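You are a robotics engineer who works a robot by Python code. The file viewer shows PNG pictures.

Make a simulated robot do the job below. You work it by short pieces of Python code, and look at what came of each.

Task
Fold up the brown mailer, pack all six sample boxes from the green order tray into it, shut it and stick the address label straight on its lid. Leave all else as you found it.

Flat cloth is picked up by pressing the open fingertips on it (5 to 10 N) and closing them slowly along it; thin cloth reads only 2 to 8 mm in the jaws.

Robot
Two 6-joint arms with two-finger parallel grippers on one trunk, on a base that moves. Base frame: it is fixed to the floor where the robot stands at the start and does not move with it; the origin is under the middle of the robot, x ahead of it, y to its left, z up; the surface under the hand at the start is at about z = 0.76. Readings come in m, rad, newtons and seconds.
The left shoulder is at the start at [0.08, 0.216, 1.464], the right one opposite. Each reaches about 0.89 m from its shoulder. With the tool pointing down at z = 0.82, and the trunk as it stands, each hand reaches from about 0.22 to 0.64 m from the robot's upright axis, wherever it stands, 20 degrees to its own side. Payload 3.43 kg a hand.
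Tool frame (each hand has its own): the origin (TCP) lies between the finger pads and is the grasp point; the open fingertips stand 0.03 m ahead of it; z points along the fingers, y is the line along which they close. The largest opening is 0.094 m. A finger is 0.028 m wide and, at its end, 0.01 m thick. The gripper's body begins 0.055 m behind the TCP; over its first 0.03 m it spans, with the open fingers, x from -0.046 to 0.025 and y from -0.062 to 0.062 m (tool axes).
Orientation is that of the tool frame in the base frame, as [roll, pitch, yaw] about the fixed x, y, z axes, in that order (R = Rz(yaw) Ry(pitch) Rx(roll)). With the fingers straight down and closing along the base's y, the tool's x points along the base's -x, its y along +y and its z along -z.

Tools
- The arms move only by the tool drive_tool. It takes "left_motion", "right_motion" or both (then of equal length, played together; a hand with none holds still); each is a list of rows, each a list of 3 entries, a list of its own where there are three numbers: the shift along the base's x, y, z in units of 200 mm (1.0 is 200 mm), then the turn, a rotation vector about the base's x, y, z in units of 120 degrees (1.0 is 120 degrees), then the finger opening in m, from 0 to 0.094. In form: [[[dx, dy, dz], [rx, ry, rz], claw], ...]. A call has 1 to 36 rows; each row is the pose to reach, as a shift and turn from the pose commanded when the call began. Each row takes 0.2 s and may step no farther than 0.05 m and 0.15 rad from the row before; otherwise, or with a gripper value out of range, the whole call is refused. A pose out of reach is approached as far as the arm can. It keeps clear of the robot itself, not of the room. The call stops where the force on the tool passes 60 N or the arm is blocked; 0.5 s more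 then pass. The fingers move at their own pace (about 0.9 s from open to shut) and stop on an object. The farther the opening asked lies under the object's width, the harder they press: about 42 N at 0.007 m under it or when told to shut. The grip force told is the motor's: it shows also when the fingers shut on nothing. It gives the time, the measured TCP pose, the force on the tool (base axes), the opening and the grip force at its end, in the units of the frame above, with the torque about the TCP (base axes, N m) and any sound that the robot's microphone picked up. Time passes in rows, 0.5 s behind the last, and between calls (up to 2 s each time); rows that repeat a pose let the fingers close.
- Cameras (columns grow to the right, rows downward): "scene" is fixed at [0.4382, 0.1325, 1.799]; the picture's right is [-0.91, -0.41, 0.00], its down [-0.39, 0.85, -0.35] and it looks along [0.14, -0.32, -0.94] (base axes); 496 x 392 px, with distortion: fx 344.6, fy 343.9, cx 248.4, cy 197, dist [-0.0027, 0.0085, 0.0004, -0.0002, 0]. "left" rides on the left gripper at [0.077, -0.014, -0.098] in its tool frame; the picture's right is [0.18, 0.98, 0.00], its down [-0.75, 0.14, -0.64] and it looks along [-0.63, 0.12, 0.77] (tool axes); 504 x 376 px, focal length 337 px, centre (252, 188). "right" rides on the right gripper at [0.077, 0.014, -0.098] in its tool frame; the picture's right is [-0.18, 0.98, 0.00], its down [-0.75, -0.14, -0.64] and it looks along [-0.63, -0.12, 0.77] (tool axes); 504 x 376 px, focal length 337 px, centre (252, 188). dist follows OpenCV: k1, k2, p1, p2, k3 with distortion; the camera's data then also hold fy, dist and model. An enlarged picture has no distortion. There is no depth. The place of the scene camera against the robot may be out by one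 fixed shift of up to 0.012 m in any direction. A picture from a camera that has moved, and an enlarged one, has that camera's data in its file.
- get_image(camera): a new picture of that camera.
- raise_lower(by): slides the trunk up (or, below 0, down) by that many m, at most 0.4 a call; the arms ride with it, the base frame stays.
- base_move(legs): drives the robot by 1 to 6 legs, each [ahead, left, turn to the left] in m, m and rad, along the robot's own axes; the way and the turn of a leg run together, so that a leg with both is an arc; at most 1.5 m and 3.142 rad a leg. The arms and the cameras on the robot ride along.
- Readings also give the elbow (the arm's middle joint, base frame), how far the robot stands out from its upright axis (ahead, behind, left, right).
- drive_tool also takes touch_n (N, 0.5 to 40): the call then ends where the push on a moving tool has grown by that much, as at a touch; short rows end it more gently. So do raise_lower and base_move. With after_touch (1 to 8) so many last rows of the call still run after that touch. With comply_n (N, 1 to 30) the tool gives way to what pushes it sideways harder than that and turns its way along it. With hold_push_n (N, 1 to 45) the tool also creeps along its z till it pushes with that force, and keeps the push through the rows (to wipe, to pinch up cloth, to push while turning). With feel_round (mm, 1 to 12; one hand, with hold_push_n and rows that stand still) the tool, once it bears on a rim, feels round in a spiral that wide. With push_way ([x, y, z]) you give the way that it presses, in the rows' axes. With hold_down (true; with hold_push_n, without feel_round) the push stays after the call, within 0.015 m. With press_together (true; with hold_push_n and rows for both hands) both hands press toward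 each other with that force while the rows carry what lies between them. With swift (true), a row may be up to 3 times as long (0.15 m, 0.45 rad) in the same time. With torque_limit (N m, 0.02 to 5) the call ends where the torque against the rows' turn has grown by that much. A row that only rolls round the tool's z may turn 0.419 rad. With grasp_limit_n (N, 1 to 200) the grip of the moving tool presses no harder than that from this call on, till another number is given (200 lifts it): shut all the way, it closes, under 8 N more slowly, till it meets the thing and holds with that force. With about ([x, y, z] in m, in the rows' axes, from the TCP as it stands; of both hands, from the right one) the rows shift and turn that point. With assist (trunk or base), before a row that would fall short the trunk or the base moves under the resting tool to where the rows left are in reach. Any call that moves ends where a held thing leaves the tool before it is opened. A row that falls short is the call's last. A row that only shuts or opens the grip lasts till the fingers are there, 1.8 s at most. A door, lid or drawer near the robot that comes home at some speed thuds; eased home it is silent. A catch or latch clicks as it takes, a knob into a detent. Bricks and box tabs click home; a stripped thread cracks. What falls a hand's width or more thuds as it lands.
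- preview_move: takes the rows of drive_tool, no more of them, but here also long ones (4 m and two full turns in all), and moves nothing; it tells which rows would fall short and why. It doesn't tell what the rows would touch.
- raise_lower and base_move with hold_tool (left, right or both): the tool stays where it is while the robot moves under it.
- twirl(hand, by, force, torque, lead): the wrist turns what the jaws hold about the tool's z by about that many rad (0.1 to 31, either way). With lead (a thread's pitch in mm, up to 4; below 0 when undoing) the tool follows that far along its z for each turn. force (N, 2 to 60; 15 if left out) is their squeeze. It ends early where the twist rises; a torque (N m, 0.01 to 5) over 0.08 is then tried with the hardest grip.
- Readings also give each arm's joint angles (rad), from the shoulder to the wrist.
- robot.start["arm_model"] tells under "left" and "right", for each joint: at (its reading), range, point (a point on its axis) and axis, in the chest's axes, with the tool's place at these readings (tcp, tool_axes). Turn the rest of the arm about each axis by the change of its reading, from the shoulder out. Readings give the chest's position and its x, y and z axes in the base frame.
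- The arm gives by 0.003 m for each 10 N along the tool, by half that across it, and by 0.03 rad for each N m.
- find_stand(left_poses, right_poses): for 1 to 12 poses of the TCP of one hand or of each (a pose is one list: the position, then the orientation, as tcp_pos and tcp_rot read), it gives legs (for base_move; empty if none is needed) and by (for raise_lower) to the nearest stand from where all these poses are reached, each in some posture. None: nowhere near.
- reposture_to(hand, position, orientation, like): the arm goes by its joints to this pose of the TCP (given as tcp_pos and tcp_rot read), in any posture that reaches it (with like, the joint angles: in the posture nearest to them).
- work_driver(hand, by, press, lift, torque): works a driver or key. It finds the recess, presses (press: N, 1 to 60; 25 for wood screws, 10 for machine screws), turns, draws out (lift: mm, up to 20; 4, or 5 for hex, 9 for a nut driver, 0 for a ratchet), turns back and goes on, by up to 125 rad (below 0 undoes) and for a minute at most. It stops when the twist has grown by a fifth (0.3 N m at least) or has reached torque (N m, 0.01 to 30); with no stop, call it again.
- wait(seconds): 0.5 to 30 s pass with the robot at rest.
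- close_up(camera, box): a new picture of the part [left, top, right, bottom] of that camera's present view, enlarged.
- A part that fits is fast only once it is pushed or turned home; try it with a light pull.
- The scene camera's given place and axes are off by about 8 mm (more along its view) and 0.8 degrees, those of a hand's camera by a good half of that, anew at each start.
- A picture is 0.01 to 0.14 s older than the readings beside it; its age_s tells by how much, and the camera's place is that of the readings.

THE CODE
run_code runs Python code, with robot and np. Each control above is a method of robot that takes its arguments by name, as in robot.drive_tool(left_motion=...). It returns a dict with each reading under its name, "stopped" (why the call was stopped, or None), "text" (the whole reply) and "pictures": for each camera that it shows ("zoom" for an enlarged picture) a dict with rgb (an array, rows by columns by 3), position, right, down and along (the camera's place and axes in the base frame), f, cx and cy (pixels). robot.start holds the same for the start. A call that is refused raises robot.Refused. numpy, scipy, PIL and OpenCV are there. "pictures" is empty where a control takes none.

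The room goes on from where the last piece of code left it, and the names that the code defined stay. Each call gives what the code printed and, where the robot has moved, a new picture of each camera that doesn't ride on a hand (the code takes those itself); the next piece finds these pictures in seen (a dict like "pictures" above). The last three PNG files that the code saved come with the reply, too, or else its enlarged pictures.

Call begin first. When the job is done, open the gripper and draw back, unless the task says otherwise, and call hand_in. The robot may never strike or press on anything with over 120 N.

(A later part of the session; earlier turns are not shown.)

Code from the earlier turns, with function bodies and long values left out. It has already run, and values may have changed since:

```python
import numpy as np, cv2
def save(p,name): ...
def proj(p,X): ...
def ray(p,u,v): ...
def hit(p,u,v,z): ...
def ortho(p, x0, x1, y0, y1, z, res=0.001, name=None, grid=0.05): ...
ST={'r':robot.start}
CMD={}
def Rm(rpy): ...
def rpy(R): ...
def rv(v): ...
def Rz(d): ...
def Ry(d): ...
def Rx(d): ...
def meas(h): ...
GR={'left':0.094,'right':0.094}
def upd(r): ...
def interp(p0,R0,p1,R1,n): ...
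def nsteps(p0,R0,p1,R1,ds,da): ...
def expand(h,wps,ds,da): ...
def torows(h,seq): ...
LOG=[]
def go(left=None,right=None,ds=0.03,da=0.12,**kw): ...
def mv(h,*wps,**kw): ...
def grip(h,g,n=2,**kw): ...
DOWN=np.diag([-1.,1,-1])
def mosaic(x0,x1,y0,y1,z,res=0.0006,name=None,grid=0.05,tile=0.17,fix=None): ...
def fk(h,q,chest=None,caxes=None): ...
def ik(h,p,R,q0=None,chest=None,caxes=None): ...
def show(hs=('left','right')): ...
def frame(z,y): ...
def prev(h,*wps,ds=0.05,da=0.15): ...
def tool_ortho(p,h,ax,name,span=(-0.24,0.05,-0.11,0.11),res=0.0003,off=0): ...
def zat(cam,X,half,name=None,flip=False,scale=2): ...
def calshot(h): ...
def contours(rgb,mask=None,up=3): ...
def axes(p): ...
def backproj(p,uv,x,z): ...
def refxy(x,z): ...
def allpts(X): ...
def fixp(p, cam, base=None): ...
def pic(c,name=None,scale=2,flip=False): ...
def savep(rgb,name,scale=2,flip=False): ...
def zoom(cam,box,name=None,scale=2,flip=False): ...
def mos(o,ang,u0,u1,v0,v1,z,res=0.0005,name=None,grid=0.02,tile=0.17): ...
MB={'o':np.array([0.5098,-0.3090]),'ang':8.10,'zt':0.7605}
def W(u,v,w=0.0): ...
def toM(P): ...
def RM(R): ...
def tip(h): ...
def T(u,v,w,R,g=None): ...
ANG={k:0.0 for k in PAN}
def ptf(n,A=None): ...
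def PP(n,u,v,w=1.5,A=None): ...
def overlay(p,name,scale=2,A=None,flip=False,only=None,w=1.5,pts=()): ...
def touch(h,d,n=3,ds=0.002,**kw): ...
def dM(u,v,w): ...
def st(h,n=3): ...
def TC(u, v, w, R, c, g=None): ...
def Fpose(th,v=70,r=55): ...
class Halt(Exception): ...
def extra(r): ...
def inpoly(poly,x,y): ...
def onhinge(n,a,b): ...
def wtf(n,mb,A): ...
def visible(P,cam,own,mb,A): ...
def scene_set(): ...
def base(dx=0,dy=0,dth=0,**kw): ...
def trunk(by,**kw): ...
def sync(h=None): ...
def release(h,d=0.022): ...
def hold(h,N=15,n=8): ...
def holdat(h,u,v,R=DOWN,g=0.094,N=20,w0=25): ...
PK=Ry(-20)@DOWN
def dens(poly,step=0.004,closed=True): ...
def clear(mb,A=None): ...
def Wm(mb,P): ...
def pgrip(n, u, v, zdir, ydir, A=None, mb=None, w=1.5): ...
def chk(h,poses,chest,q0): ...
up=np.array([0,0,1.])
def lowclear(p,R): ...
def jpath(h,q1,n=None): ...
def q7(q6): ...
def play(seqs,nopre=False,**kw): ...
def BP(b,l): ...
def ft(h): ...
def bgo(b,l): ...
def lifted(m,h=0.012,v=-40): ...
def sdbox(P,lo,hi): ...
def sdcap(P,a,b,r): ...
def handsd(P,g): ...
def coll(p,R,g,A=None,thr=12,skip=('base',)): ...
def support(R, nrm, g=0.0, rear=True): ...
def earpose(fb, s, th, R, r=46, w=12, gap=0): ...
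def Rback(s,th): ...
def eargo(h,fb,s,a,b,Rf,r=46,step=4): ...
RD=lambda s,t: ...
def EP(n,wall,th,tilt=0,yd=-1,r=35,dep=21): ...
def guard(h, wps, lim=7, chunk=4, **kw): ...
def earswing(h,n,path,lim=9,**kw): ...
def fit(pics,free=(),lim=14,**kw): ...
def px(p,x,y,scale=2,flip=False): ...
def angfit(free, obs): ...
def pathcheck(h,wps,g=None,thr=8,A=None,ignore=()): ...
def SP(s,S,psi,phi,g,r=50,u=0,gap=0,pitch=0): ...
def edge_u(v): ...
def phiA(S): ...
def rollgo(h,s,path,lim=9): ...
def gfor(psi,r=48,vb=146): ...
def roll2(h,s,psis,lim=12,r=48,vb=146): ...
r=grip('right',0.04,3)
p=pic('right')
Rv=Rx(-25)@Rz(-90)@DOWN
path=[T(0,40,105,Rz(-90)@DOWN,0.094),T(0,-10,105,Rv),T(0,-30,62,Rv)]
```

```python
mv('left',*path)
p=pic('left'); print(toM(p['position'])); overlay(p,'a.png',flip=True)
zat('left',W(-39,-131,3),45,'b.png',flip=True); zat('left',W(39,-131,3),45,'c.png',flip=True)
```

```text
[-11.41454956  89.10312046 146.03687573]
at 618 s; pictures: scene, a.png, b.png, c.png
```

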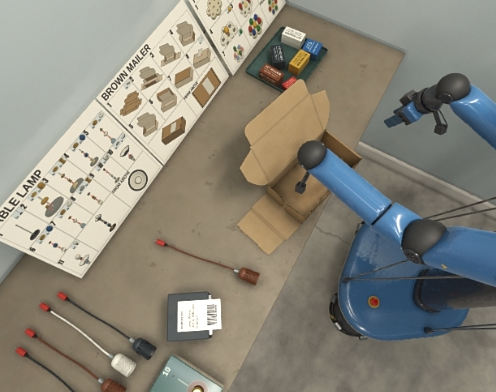

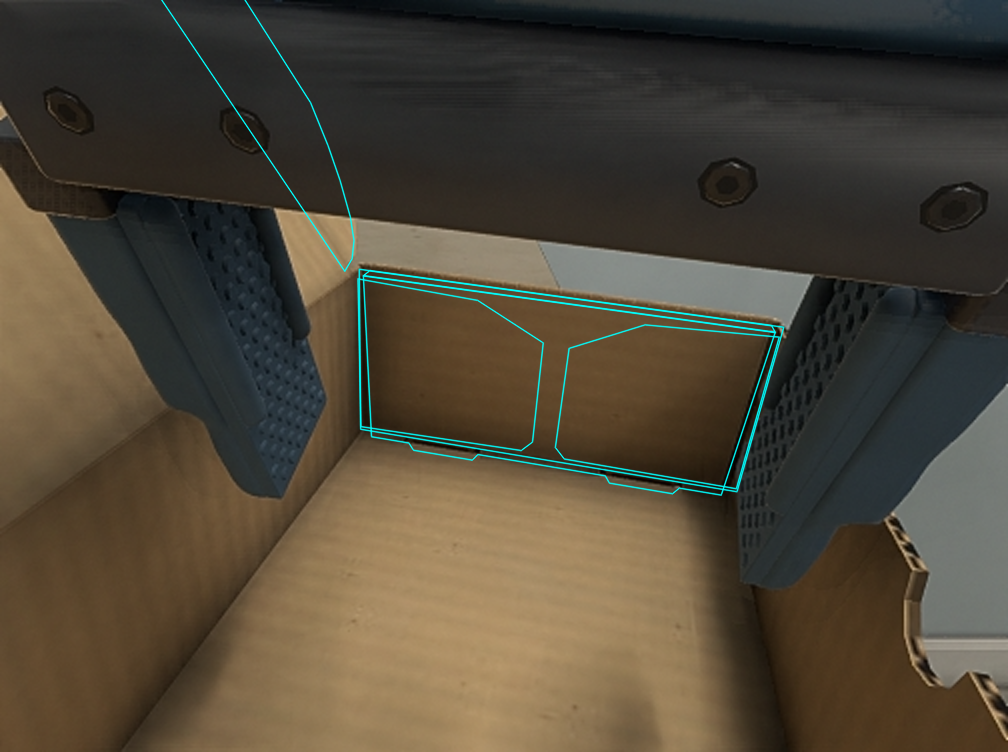

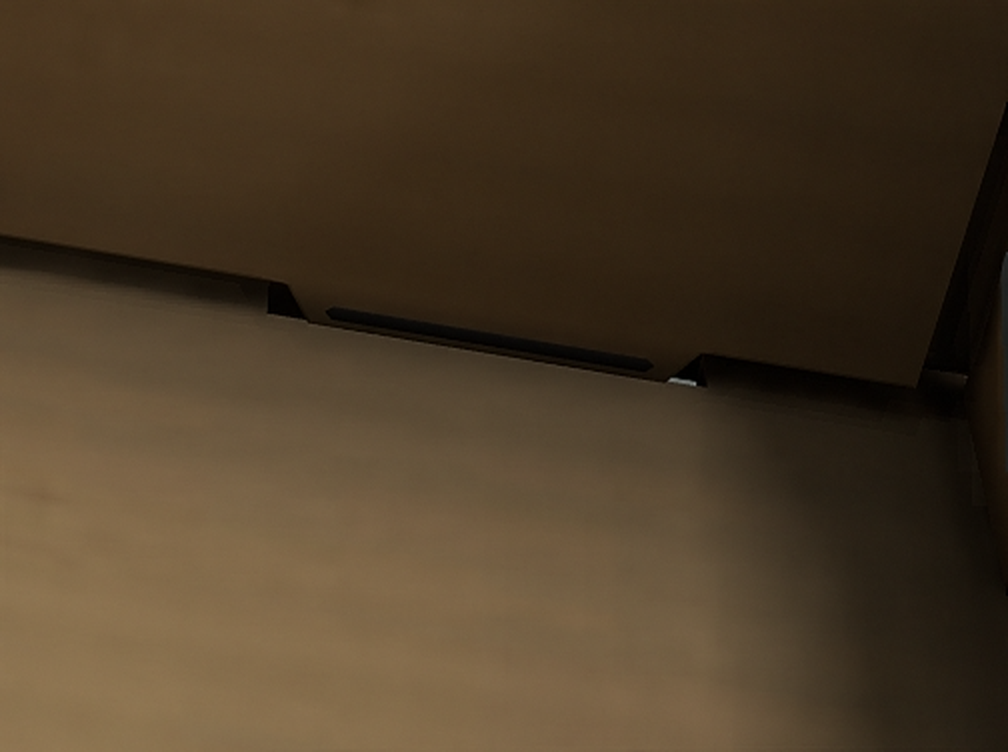

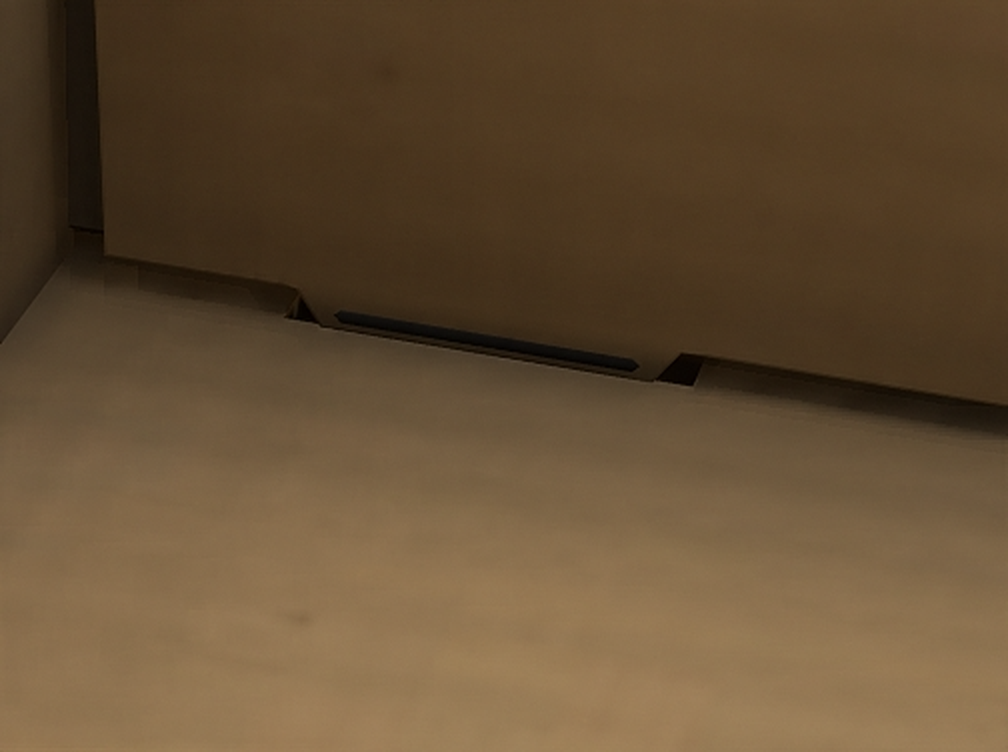

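```python
mv('right',T(-20,-200,110,Ry(-10)@DOWN,0.0),T(0,-135,95,DOWN),T(0,-135,80,DOWN),ds=0.02)
for w in (76,73,71,69,67,65):
    r=mv('right',T(0,-135,w,DOWN),ds=0.001); print(w,np.round(toM(tip('right')),1),extra(r),end=''); ft('right')
    if r['right_force'][2]>22 or extra(r): break
zat('left',W(-39,-131,3),45,'b.png',flip=True); pic('left','a.png',flip=True)
```

```text
76 [  -0.  -134.9   76.9] []   F(M) [ 0.5 -0.3 -0.2] T(M) [0.01 0.01 0.  ] w 0.0002 err [-0.   0.2  0.7]
73 [   0.8 -134.3   73.3] []   F(M) [0.4 0.  0. ] T(M) [ 0.   -0.01  0.  ] w 0.0002 err [0.7 0.7 0.2]
71 [   0.8 -134.4   73. ] []   F(M) [-0.8 -1.8  4.4] T(M) [-0.01 -0.03  0.04] w 0.0002 err [0.8 0.5 2. ]
69 [   0.8 -134.4   72.9] []   F(M) [-2.7 -0.1  7.7] T(M) [-0.04 -0.05 -0.01] w 0.0002 err [0.8 0.6 3.9]
67 [  -0.2 -134.7   72.3] []   F(M) [-0.   0.3 15.2] T(M) [0.03 0.18 0.01] w 0.0002 err [-0.2  0.2  5.3]
65 [  -0.2 -134.8   72.2] []   F(M) [-2.5 -0.2 18.2] T(M) [-0.03  0.21  0.  ] w 0.0002 err [-0.2  0.1  7.2]
at 626 s; pictures: scene, b.png, a.png
```

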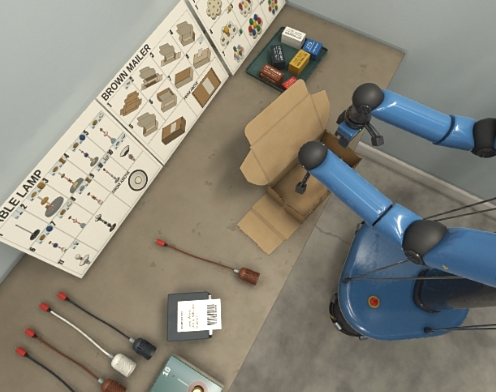

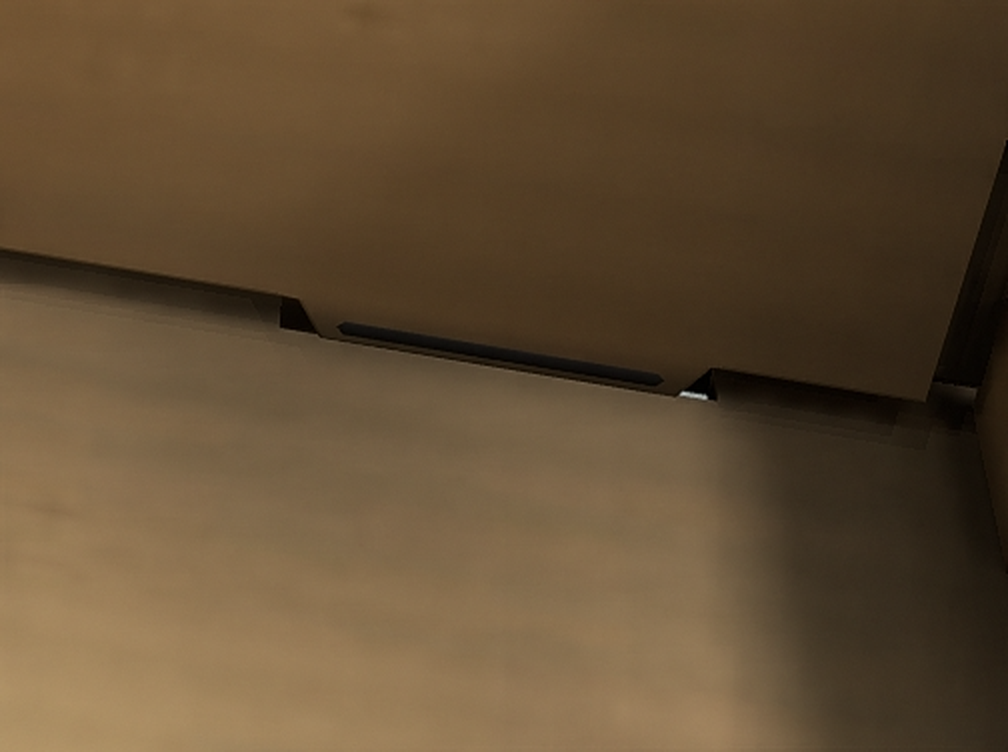

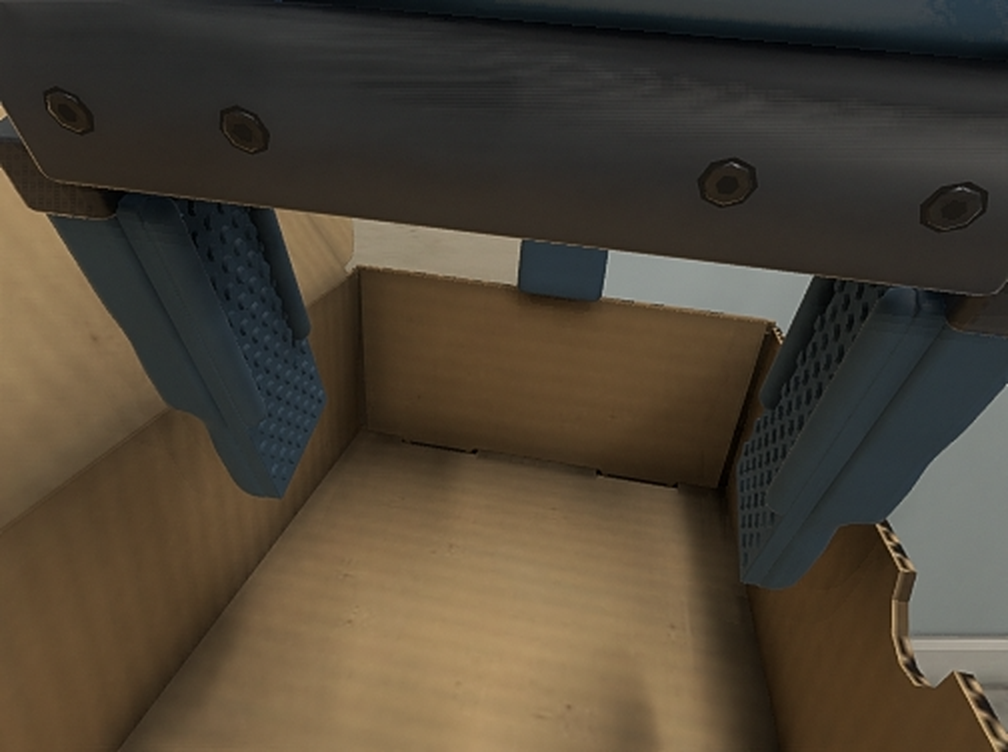

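```python
mv('right',T(0,-135,95,DOWN,0.0),ds=0.006)
mv('right',T(-90,-150,105,PK,0.094))
Rv2=Ry(-48)@DOWN
path=[T(-120,-150,100,Ry(-35)@DOWN),T(-115,-149,75,Rv2)]
pathcheck('right',path); prev('right',*path)
```

```text
every row is in reach
at 629 s; pictures: scene
```

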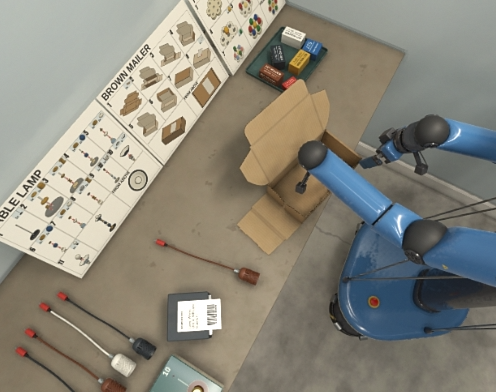

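```python
mv('right',*path)
p=pic('right'); print(toM(p['position']))
z=zat('right',W(-74,-136,66),42,'a.png',flip=True); overlay(z,'b.png',flip=True,only=['SR','TR','IR','F'])
mv('right',T(-112,-149,-25,Ry(-52)@DOWN),ds=0.015)
p=pic('right'); print(toM(p['position']))
z=zat('right',W(-55,-133,0),60,'c.png',flip=True)
```

```text
[-261.25954357 -131.49991182  104.88423302]
[-260.15041241 -130.24117855   -6.38082698]
at 632 s; pictures: scene, a.png, b.png, c.png
```

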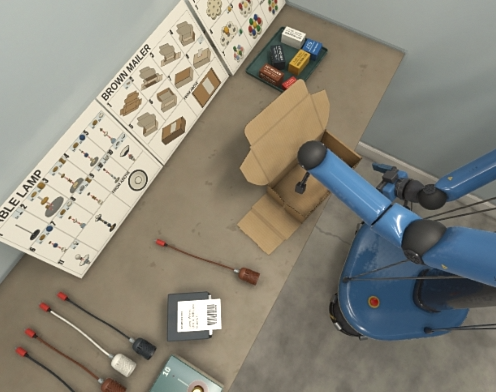

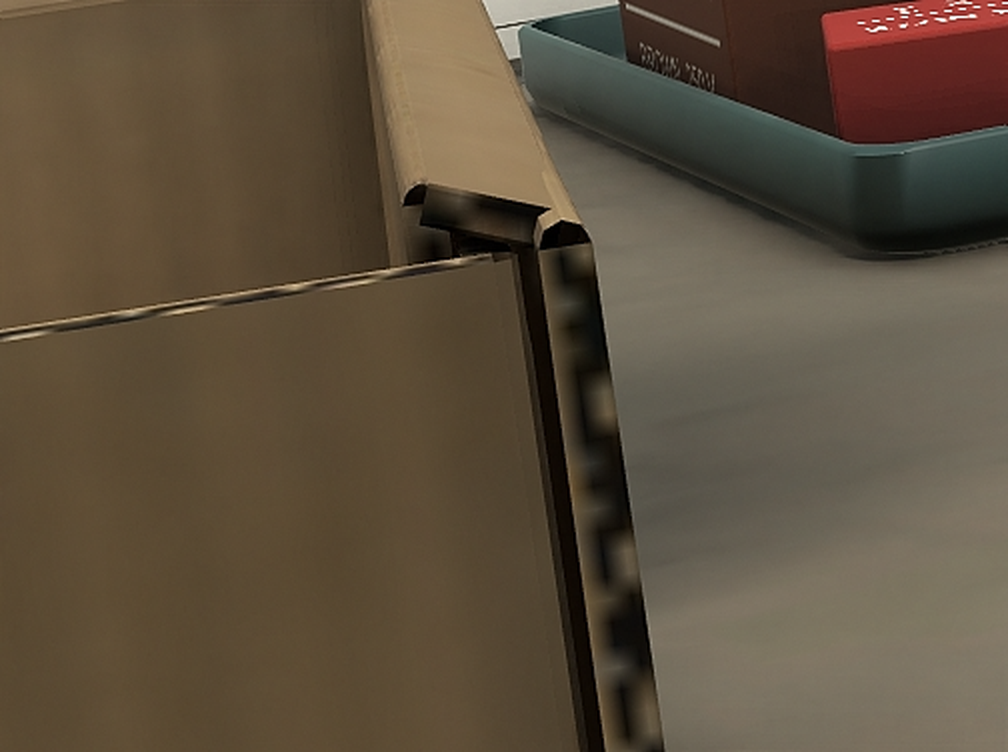

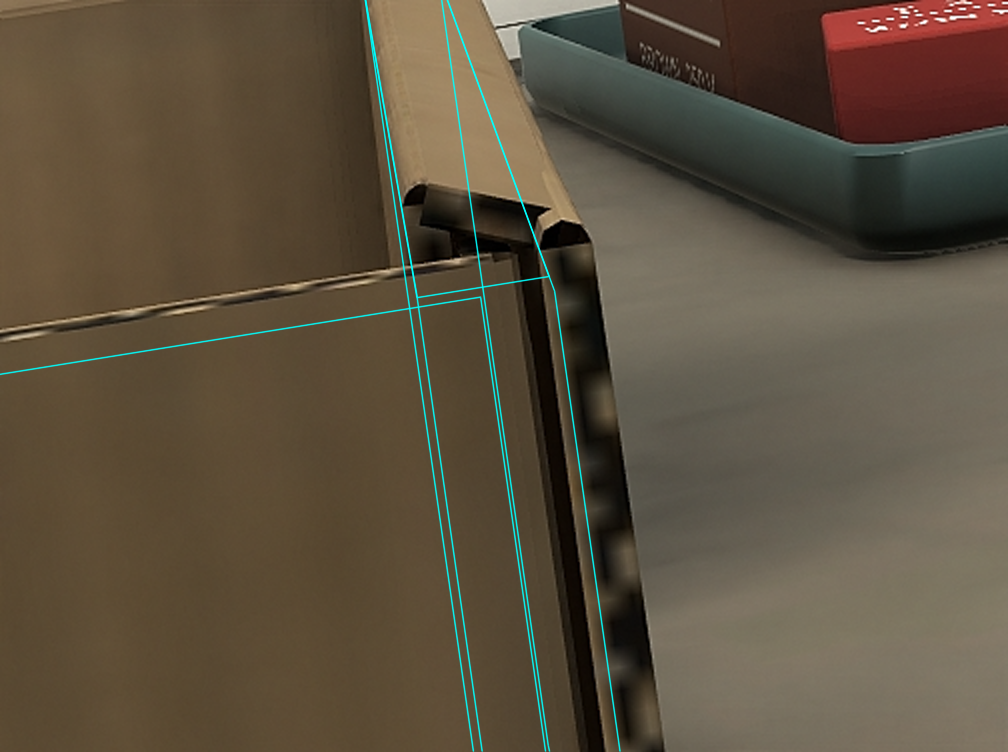

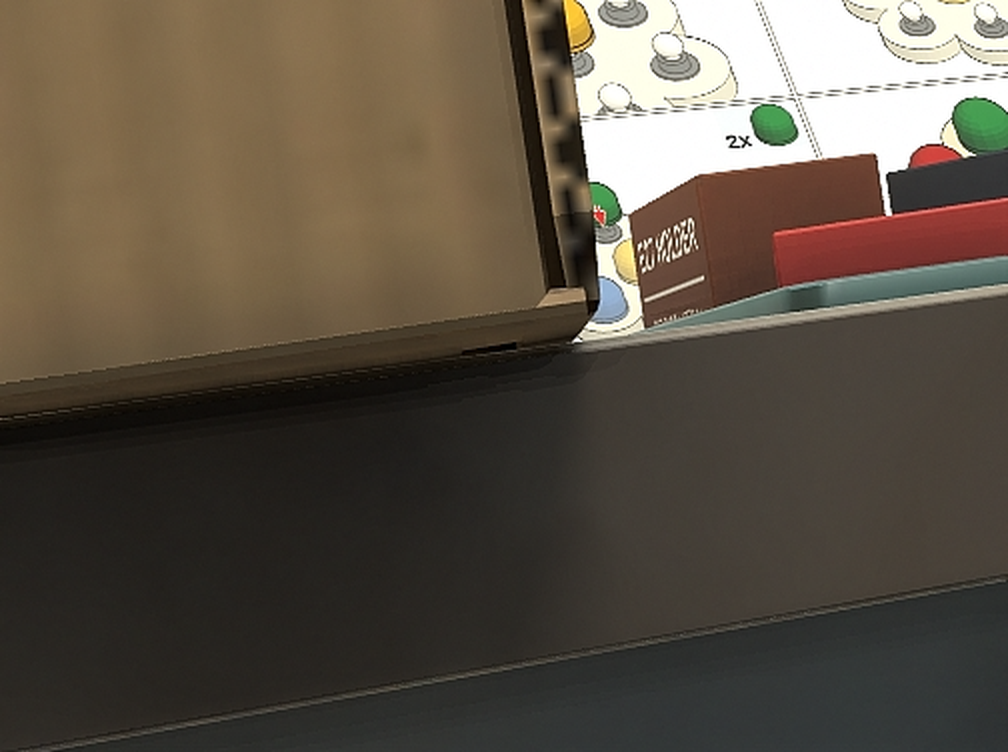

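```python
mv('right',T(-120,-149,20,Ry(-45)@DOWN),T(-120,-150,105,Ry(-25)@DOWN,0.0),T(-40,-140,105,Ry(-8)@DOWN),T(0,-135,95,DOWN),T(0,-135,78,DOWN),ds=0.02)
mv('right',T(0,-135,68,DOWN),ds=0.001); ft('right')
R35=Rx(-35)@Rz(-90)@DOWN
def foot(s,v,w=16,R=None):
    return TC(0,v,w,R35 if R is None else R,(-14,0,0),0.0)
grip('left',0.0,4)
path=[foot(-1,-70,50),foot(-1,-120,22)]
pathcheck('left',path); mv('left',*path,ds=0.012); print(np.round(toM(tip('left')),1))
for v in (-126,-129,-131,-133,-135):
    r=mv('left',foot(-1,v,22),ds=0.001); print(v,extra(r),end=''); ft('left')
    if (np.array(r['left_force'])@Rz(MB['ang']))[1]>6: break
zat('left',W(-39,-131,3),50,'a.png',flip=True); ft('right')
```

```text
F(M) [-0.3 -2.3  9.1] T(M) [-0.07  0.1  -0.01] w 0.0003 err [-0.3 -0.1  6.1]
[  -0.1 -107.    13.7]
-126 []   F(M) [ 0.6 -0.1  0.2] T(M) [-0.   -0.02 -0.01] w 0.0001 err [-0.3  0.4  0.8]
-129 []   F(M) [ 1.2 -0.9  0.2] T(M) [-0.01 -0.   -0.03] w 0.0001 err [-0.4 -0.3 -0.4]
-131 []   F(M) [ 0.2  4.  -0.2] T(M) [0.07 0.01 0.01] w 0.0001 err [-1.   1.2  0.2]
-133 []   F(M) [-0.7  7.3  0. ] T(M) [ 0.14 -0.03  0.06] w 0.0001 err [-1.4  3.1 -0. ]
   F(M) [-1.1 -4.2  9.3] T(M) [-0.1   0.09  0.01] w 0.0003 err [-0.1 -0.1  6.1]
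at 649 s; pictures: scene, a.png
```

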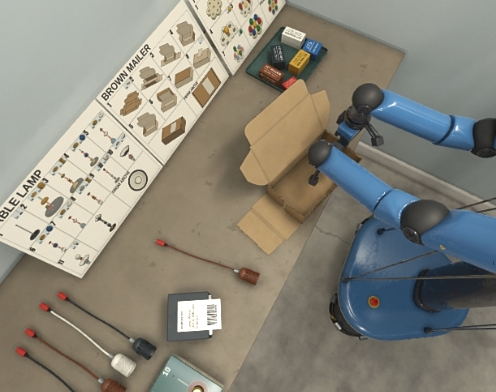

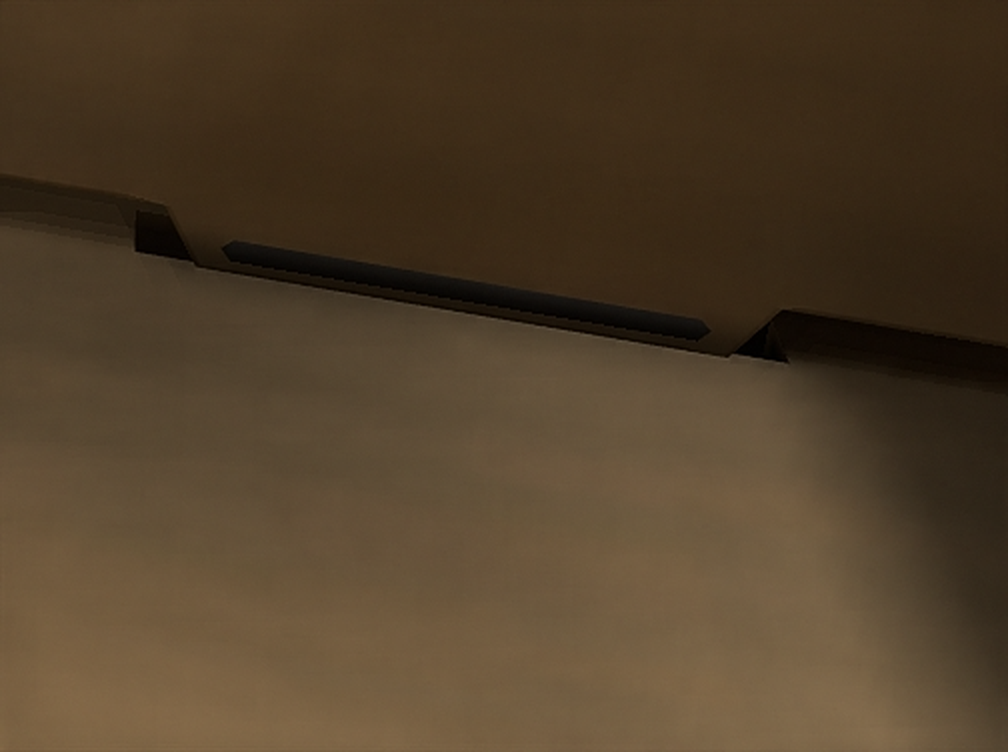

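```python
import collections
print(collections.Counter(l.split(':')[0][:40] for t in LOG for l in t.split('\n')))
for w in (65,62,59,56):
    r=mv('right',T(0,-135,w,DOWN),ds=0.001,soft=True) if False else upd(robot.drive_tool(right_motion=[[[0,0,-0.0015*k/0.2],[0,0,0],0.0] for k in (1,2,2,2)]))
    print(np.round(toM(tip('right')),1),r['right_force'],r['left_force'],extra(r))
    CMD['right']=(CMD['right'][0]-0.003*up,CMD['right'][1])
    if extra(r) or r['right_force'][2]>33: break
zat('left',W(-39,-131,3),50,'a.png',flip=True)
```

```text
Counter({'time': 365, 'left_tcp_pos': 365, 'left_tcp_rot': 365, 'left_force': 365, 'left_ft_torque': 365, 'left_gripper_width': 365, 'left_grasp_force': 365, 'left_joint angles': 365, 'left_elbow': 365, 'right_tcp_pos': 365, 'right_tcp_rot': 365, 'right_force': 365, 'right_ft_torque': 365, 'right_gripper_width': 365, 'right_grasp_force': 365, 'right_joint angles': 365, 'right_elbow': 365, 'trunk travel left (down, up)': 365, 'robot x, y, heading': 365, 'stands out': 365, 'chest position': 365, 'chest axes': 365, 'stops so far': 276, 'right joints allow a turn about the tool': 202, "left joints allow a turn about the tool'": 168, 'left_still pressing with': 144, 'right_still pressing with': 103, 'left_mean force': 85, 'right_mean force': 85, 'right hand out of reach, approached as f': 5, 'left hand out of reach, approached as fa': 1, 'stopped in row 11 (left hand)': 1, 'stopped in row 9 (right hand)': 1})
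[  -0.1 -135.1   74. ] [-2.3, -4.0, 16.7] [2.8, 7.7, -0.1] []
[  -0.2 -135.1   73.9] [-3.8, -3.5, 23.7] [2.2, 7.8, -0.1] []
[  -0.1 -135.    73.8] [-5.7, -3.3, 30.1] [2.4, 7.2, 0.5] []
[  -0.  -134.7   73.8] [-5.8, -4.5, 35.4] [2.5, 6.9, -0.3] []
at 653 s; pictures: scene, a.png
```

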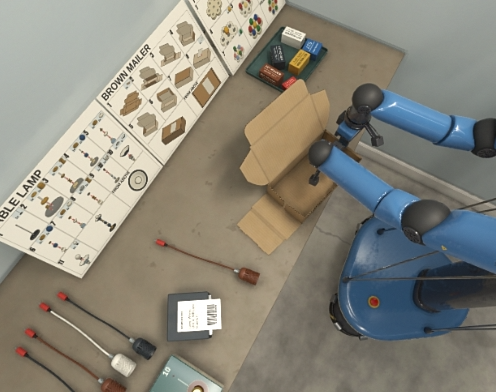

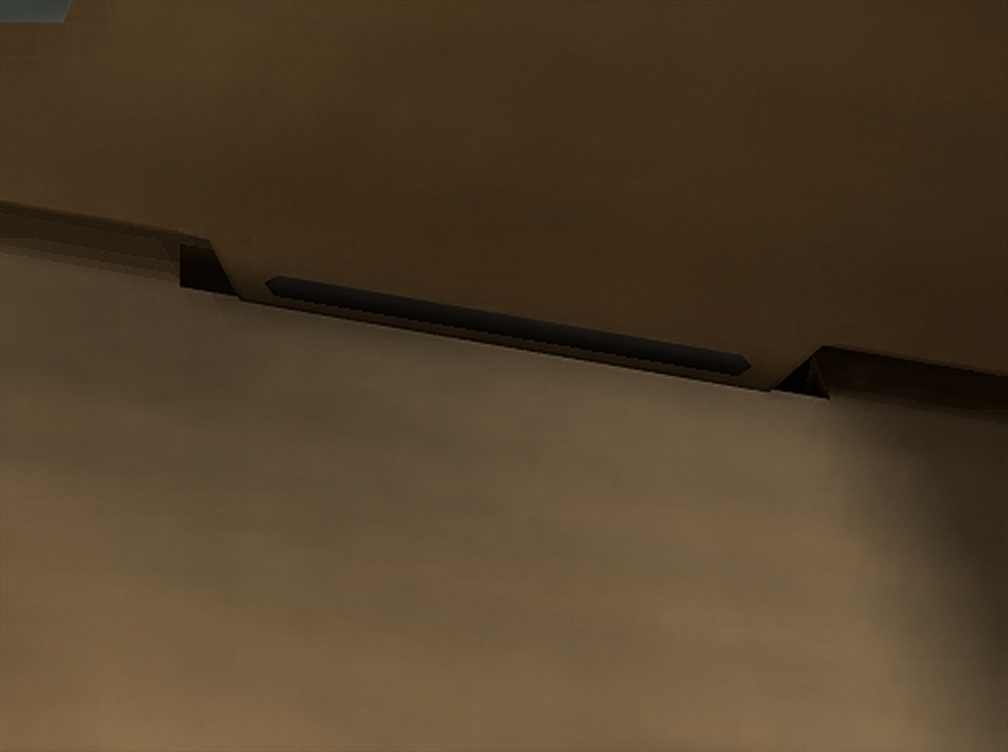

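```python
def nudge(h,d,n=2):
    d=np.asarray(d,float); r=upd(robot.drive_tool(**{h+'_motion':[[list(d*min(k/n,1)/0.2),[0,0,0],GR[h]] for k in range(1,n+3)]})); LOG.append(r['text'])
    CMD[h]=(CMD[h][0]+d,CMD[h][1]); Z=Rz(MB['ang'])
    print('R',np.round(toM(tip('right')),1),np.round(np.array(r['right_force'])@Z,1),'L',np.round(toM(tip('left')),1),np.round(np.array(r['left_force'])@Z,1),extra(r))
    if r['stopped']: sync(h); raise Halt(r['stopped'])
    return r
nudge('right',[0,0,0.0085],4)
for k in range(5):
    r=nudge('left',dM(0,-1.3,0))
    if extra(r): break
zat('left',W(-39,-131,3),50,'a.png',flip=True)
```

```text
R [  -0.  -134.8   73.9] [-0.5 -4.  17.5] L [   0.2 -119.1   15.7] [0.9 7.9 0.2] []
R [  -0.  -134.7   73.9] [-0.7 -6.1 18.3] L [   0.5 -119.2   15.6] [-0.7 10.4 -0.4] []
R [  -0.1 -134.8   73.9] [-0.4 -5.6 19. ] L [   0.1 -118.2   15.1] [-0.2 11.5 -0.1] []
R [  -0.1 -134.9   73.9] [-0.2 -6.1 19. ] L [   0.5 -118.5   15.6] [ 0.5 14.1  0.5] []
R [  -0.  -135.3   73.9] [-0.4 -7.3 19.8] L [   2.  -120.5   15.1] [ 0.6 15.2  1.6] []
R [  -0.3 -136.2   72.2] [ 0.4 -9.3 18.2] L [   0.9 -122.1   14. ] [-0.2 15.4  0. ] []
at 659 s; pictures: scene, a.png
```

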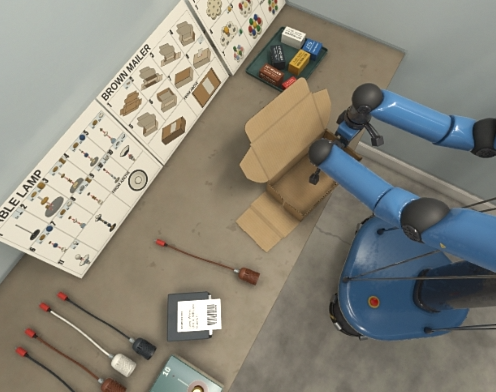

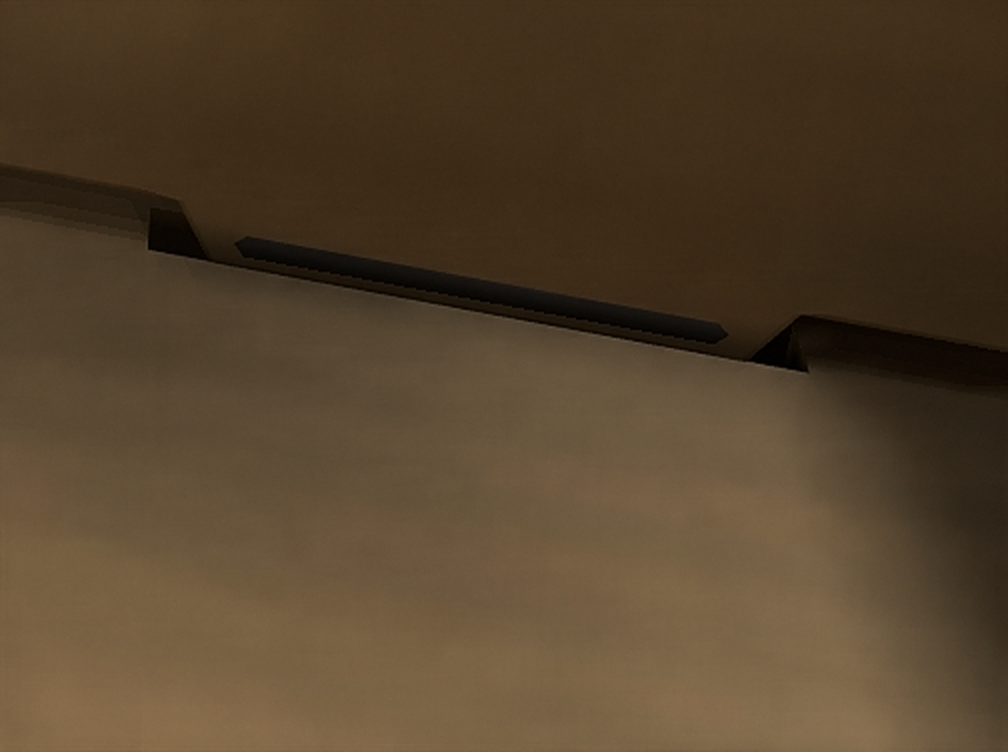

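```python
nudge('right',[0,0,-0.003],2)
for k in range(3):
    r=nudge('left',dM(0,-1.3,0))
    if extra(r): break
zat('left',W(-39,-133,3),50,'a.png',flip=True); zat('left',W(39,-133,3),50,'b.png',flip=True)
```

```text
R [  -0.2 -135.6   71. ] [-0.1 -6.4 20.7] L [   0.5 -123.6   15.6] [ 0.3 10.  -0.9] ['heard: click, click']
R [  -0.2 -135.7   70.9] [-1.5 -8.  22.7] L [   0.5 -123.7   15.9] [ 0.8 14.1 -0.2] []
R [  -0.1 -135.7   71.1] [-0.4 -6.9 20.5] L [   0.3 -123.8   15.7] [ 0.2 14.4 -0.5] []
R [  -0.1 -135.8   71. ] [-0.7 -8.2 20.3] L [   0.4 -123.8   15.2] [ 0.3 15.9 -0.2] []
at 662 s; pictures: scene, a.png, b.png
```

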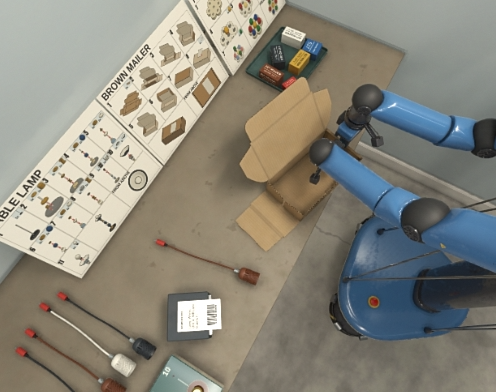

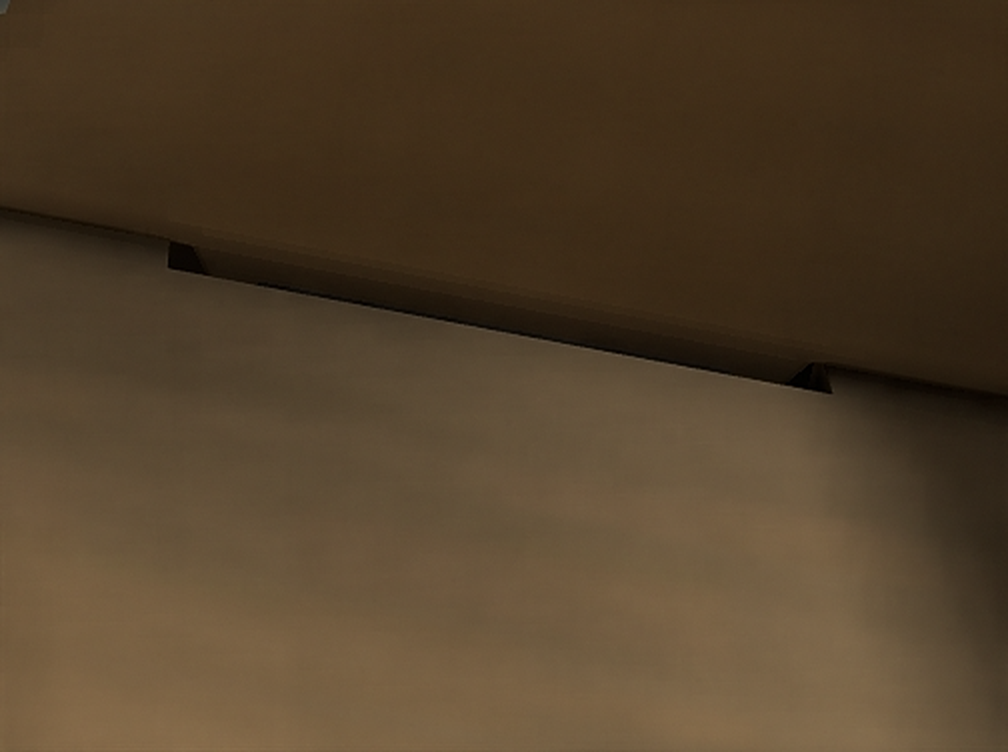

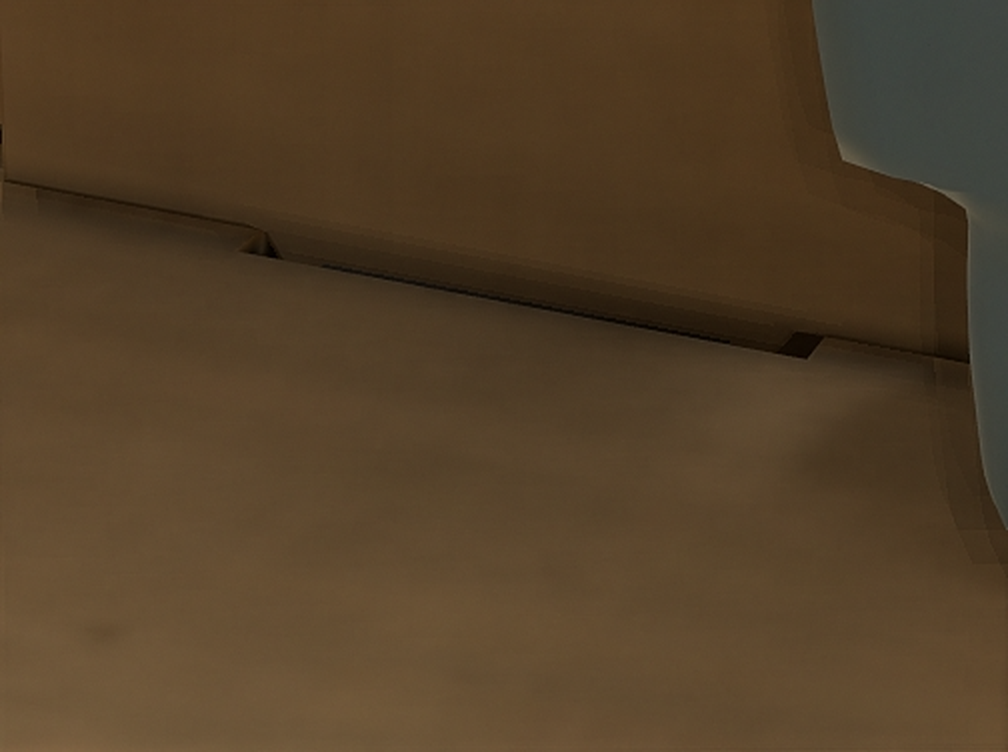

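```python
nudge('left',dM(0,12,0),4); sync('left')
release('right',0.03)
zat('left',W(-39,-133,3),50,'a.png',flip=True)
mv('left',foot(-1,-70,50),T(0,-10,105,Rv),T(0,60,105,Rz(-60)@DOWN),T(-120,260,110,PK))
ps=scene_set(); fit(ps,['B','lid','F'])
def RW(m,h=0.0,g=None,s=-1):
    R=Rz(m[2])@DOWN; return (Wm(m,[0,s*135.8,48])+h*up-0.03*R[:,2],R,g)
m0=np.r_[MB['o'],MB['ang']]; m1=np.array([0.430,-0.345,5.0])
for s in np.linspace(0,1,5): print(clear(m0+(m1-m0)*s))
mv('right',RW(m0,0.04,0.035)); grip('right',0.035,2); mv('right',RW(m0),ds=0.012); grip('right',0.0,4,grasp_limit_n=25); ft('right')
mv('right',*[RW(m0+(m1-m0)*s,0.0005) for s in np.linspace(0,1,9)[1:]],ds=0.008); ft('right')
grip('right',0.035,3); mv('right',RW(m1,0.045))
MB['o']=m1[:2].copy(); MB['ang']=m1[2]
ps=scene_set(); fit(ps,['B','lid','F']); overlay(ps[2],'b.png')
print([(v,edge_u(v)) for v in (140,207,265,283,345,400)])
```

```text
R [  -0.2 -135.7   71. ] [-1.  -5.  19.7] L [  -1.2 -121.3   14.4] [ 0.   0.5 -0.5] []
fit o [ 0.4352 -0.3619] ang -21.72 {'B': 89.3, 'lid': -35.7, 'F': 91.8}
{'tray': 187, 'holder': 65, 'board': 302}
{'tray': 178, 'holder': 60, 'board': 334}
{'tray': 173, 'holder': 60, 'board': 364}
{'tray': 171, 'holder': 56, 'board': 367}
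{'tray': 174, 'holder': 47, 'board': 353}
   F(M) [-0.  -1.1 -0.3] T(M) [ 0.02 -0.02  0.03] w 0.0086 err [-1.  -0.4  0.5]
   F(M) [-1.4 -0.  -0.2] T(M) [ 0.04 -0.    0.01] w 0.0086 err [-0.9 -0.9  1.2]
fit o [ 0.4305 -0.345 ] ang 4.64 {'B': 89.0, 'lid': -35.2, 'F': 87.6}
[(140, np.float64(-49.0)), (207, np.float64(-38.0)), (265, np.float64(-27.0)), (283, np.float64(-24.0)), (345, np.float64(-13.0)), (400, np.float64(-4.0))]
at 679 s; pictures: scene, a.png, b.png
```

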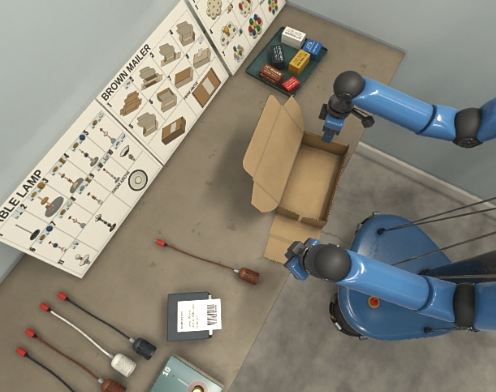

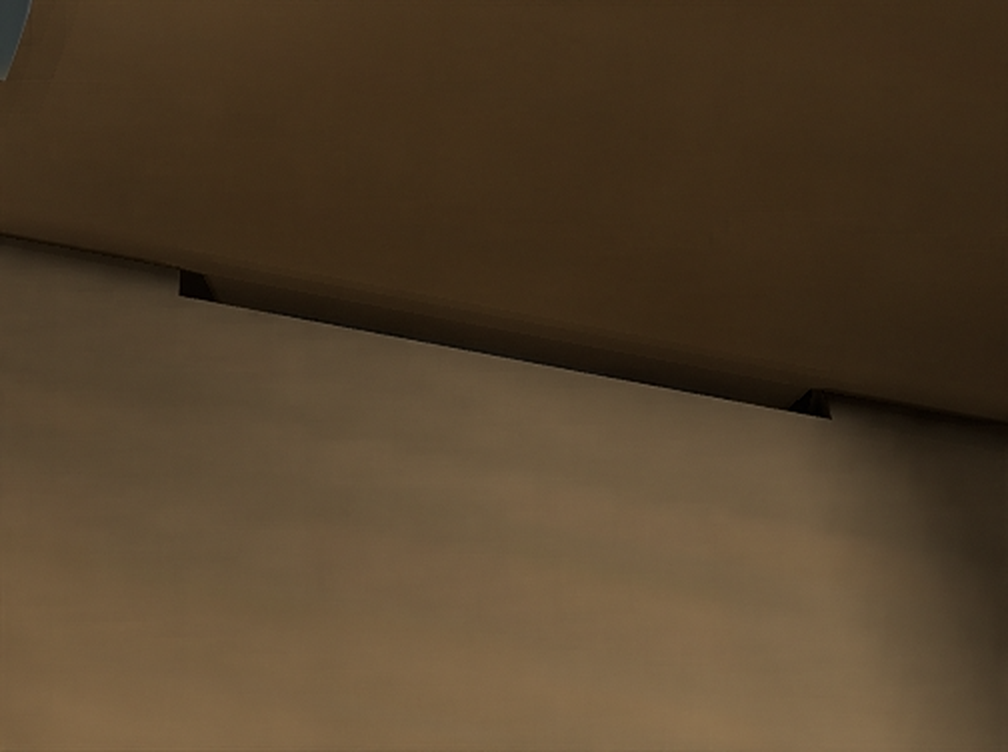

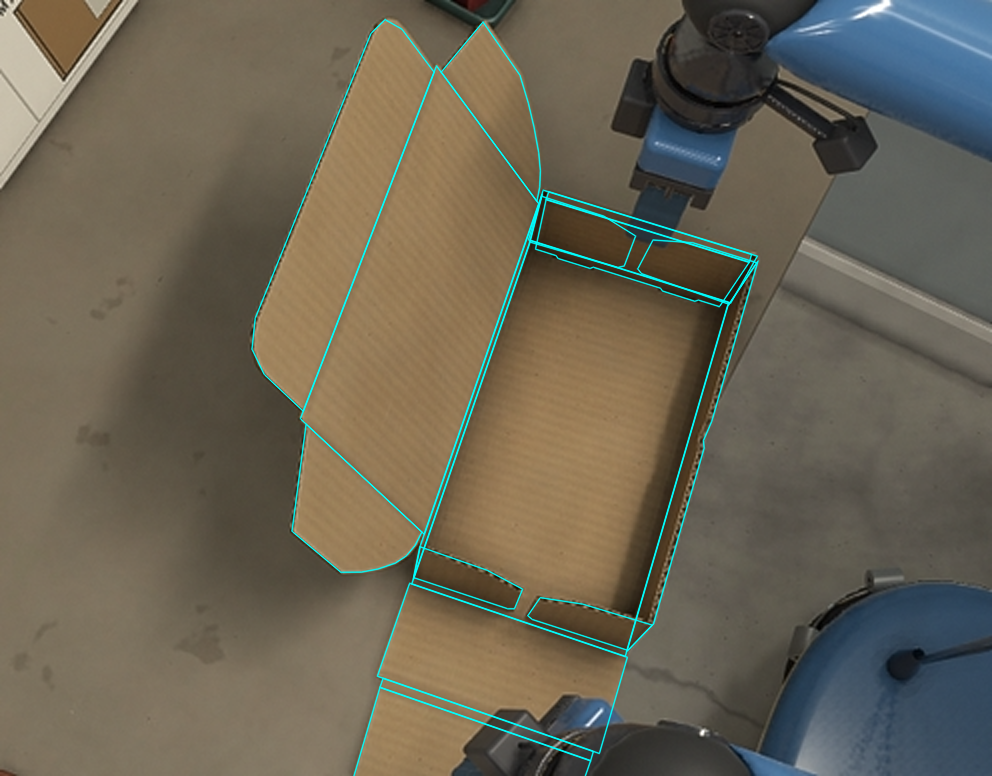

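```python
ANG['F']=90
mv('right',T(0,-58,100,DOWN,0.094)); grip('right',0.094,2); holdat('right',0,-58,N=20)
R55=Rx(-55)@DOWN
grip('left',0.0,3)
P=SP(1,-7,0,55,0.0,r=56,u=-50)[0]
print(lowclear(P[0],P[1]))
mv('left',T(-60,290,95,Rx(-30)@Ry(-8)@DOWN),T(-52,310,40,R55),T(-50,305,-23,R55),ds=0.02)
mv('left',P,ds=0.008); ft('left')
for a,b in ((-7,15),(15,40),(40,65),(65,85)):
    guard('left',[SP(1,S,0,phiA(S),0.0,r=56,u=-50+38*np.clip((S-20)/50,0,1))[0] for S in np.linspace(a,b,9)[1:]],lim=6,chunk=8); print(b,end=''); ft('left')
mv('left',*[SP(1,S,0,20,0.0,r=56,u=-10)[0] for S in (75,65,55,48)],ds=0.008)
P=SP(1,50,0,20,0.07,r=52,u=0)[0]
mv('left',(P[0],P[1],0.0)); grip('left',0.07,4)
ANG.update(SL=54,TL=0,IL=0); p=pic('left'); overlay(p,'a.png',flip=True)
rollgo('left',1,[(50,0,20,0.07,52),(90,0,12,0.07,52),(90,30,8,0.07,52)])
rollgo('left',1,[(90,30,8,0.07,52),(90,80,0,0.07,50)])
ANG.update(SL=90,TL=44,IL=36); p=pic('left'); overlay(p,'b.png',flip=True)
```

```text
hold right [  1.8 -57.8   2.6] [-2.3, -2.3, 19.9] []
-0.04296740274109345
Traceback (most recent call last):
  File "code4", line 65, in go
    return play(seqs,**kw)
  File "code41", line 9, in play
    return _play3(seqs,**kw)
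  File "code33", line 7, in play
    r=_play2(seqs,quiet=quiet,**kw)
  File "code27", line 10, in play
    if e>0.004 or q[3]<0.5: raise Halt('reach %s row %d err %.4f q %s'%(h,k,e,np.round(q[IDX],2)))
                            ^^^^^^^^^^^^^^^^^^^^^^^^^^^^^^^^^^^^^^^^^^^^^^^^^^^^^^^^^^^^^^^^^^^^^^
Halt: reach left row 13 err 0.0000 q [ 0.61  0.47  0.48  0.79 -1.58 -0.79]
at 686 s; pictures: scene
```

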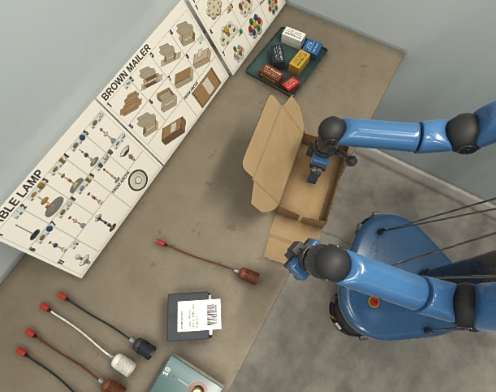

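```python
release('right'); base(0.0,0.04,hold_tool='both'); trunk(-0.025,hold_tool='both'); holdat('right',0,-58,N=20,w0=12)
P=SP(1,-7,0,55,0.0,r=56,u=-50)[0]
mv('left',T(-60,290,95,Rx(-30)@Ry(-8)@DOWN),T(-52,310,40,R55),T(-50,305,-23,R55),ds=0.02)
mv('left',P,ds=0.008); ft('left')
for a,b in ((-7,15),(15,40),(40,65),(65,85)):
    guard('left',[SP(1,S,0,phiA(S),0.0,r=56,u=-50+38*np.clip((S-20)/50,0,1))[0] for S in np.linspace(a,b,9)[1:]],lim=6,chunk=8); print(b,end=''); ft('left')
mv('left',*[SP(1,S,0,20,0.0,r=56,u=-10)[0] for S in (75,65,55,48)],ds=0.008)
P=SP(1,50,0,20,0.07,r=52,u=0)[0]
mv('left',(P[0],P[1],0.0)); grip('left',0.07,4)
ANG.update(SL=54,TL=0,IL=0); p=pic('left'); overlay(p,'a.png',flip=True)
rollgo('left',1,[(50,0,20,0.07,52),(90,0,12,0.07,52),(90,30,8,0.07,52)])
rollgo('left',1,[(90,30,8,0.07,52),(90,80,0,0.07,50)])
ANG.update(SL=90,TL=44,IL=36); p=pic('left'); overlay(p,'b.png',flip=True)
```

```text
base [-0.0977, -0.2734, -0.006] None []
trunk [-0.0948, -0.2756, 1.3655] None []
   hold right [ -1.4 -56.6   3.2] [-3.4, 0.4, 19.1] []
   F(M) [ 0.1 -1.4 -0.7] T(M) [-0.01 -0.01  0.  ] w 0.0001 err [-1.7 -0.4 -1.1]
15   F(M) [-0.2  0.3 -0.3] T(M) [-0.03 -0.02  0.01] w 0.0001 err [-1.3  0.8 -0.1]
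40   F(M) [-0.7  1.  -0.6] T(M) [ 0.04  0.02 -0.05] w 0.0001 err [-0.6 -0.7 -0.2]
65   F(M) [0.1 0.6 0.3] T(M) [ 0.03  0.02 -0.01] w 0.0001 err [-0.5  0.3  0.6]
85   F(M) [-1.7  0.2  0.7] T(M) [ 0.01 -0.   -0.02] w 0.0001 err [-1.1  1.4  0.8]
(90, 30, 8, 0.07, 52)   F(M) [-0.5  1.6  0.6] T(M) [ 0.05 -0.    0.03] w 0.0698 err [-0.3  0.3 -0.9]
(90, 80, 0, 0.07, 50)   F(M) [ 1.2 -0.2  3.1] T(M) [-0.15 -0.02  0.03] w 0.0702 err [-0.5 -1.1  1. ]
at 720 s; pictures: scene, a.png, b.png
```

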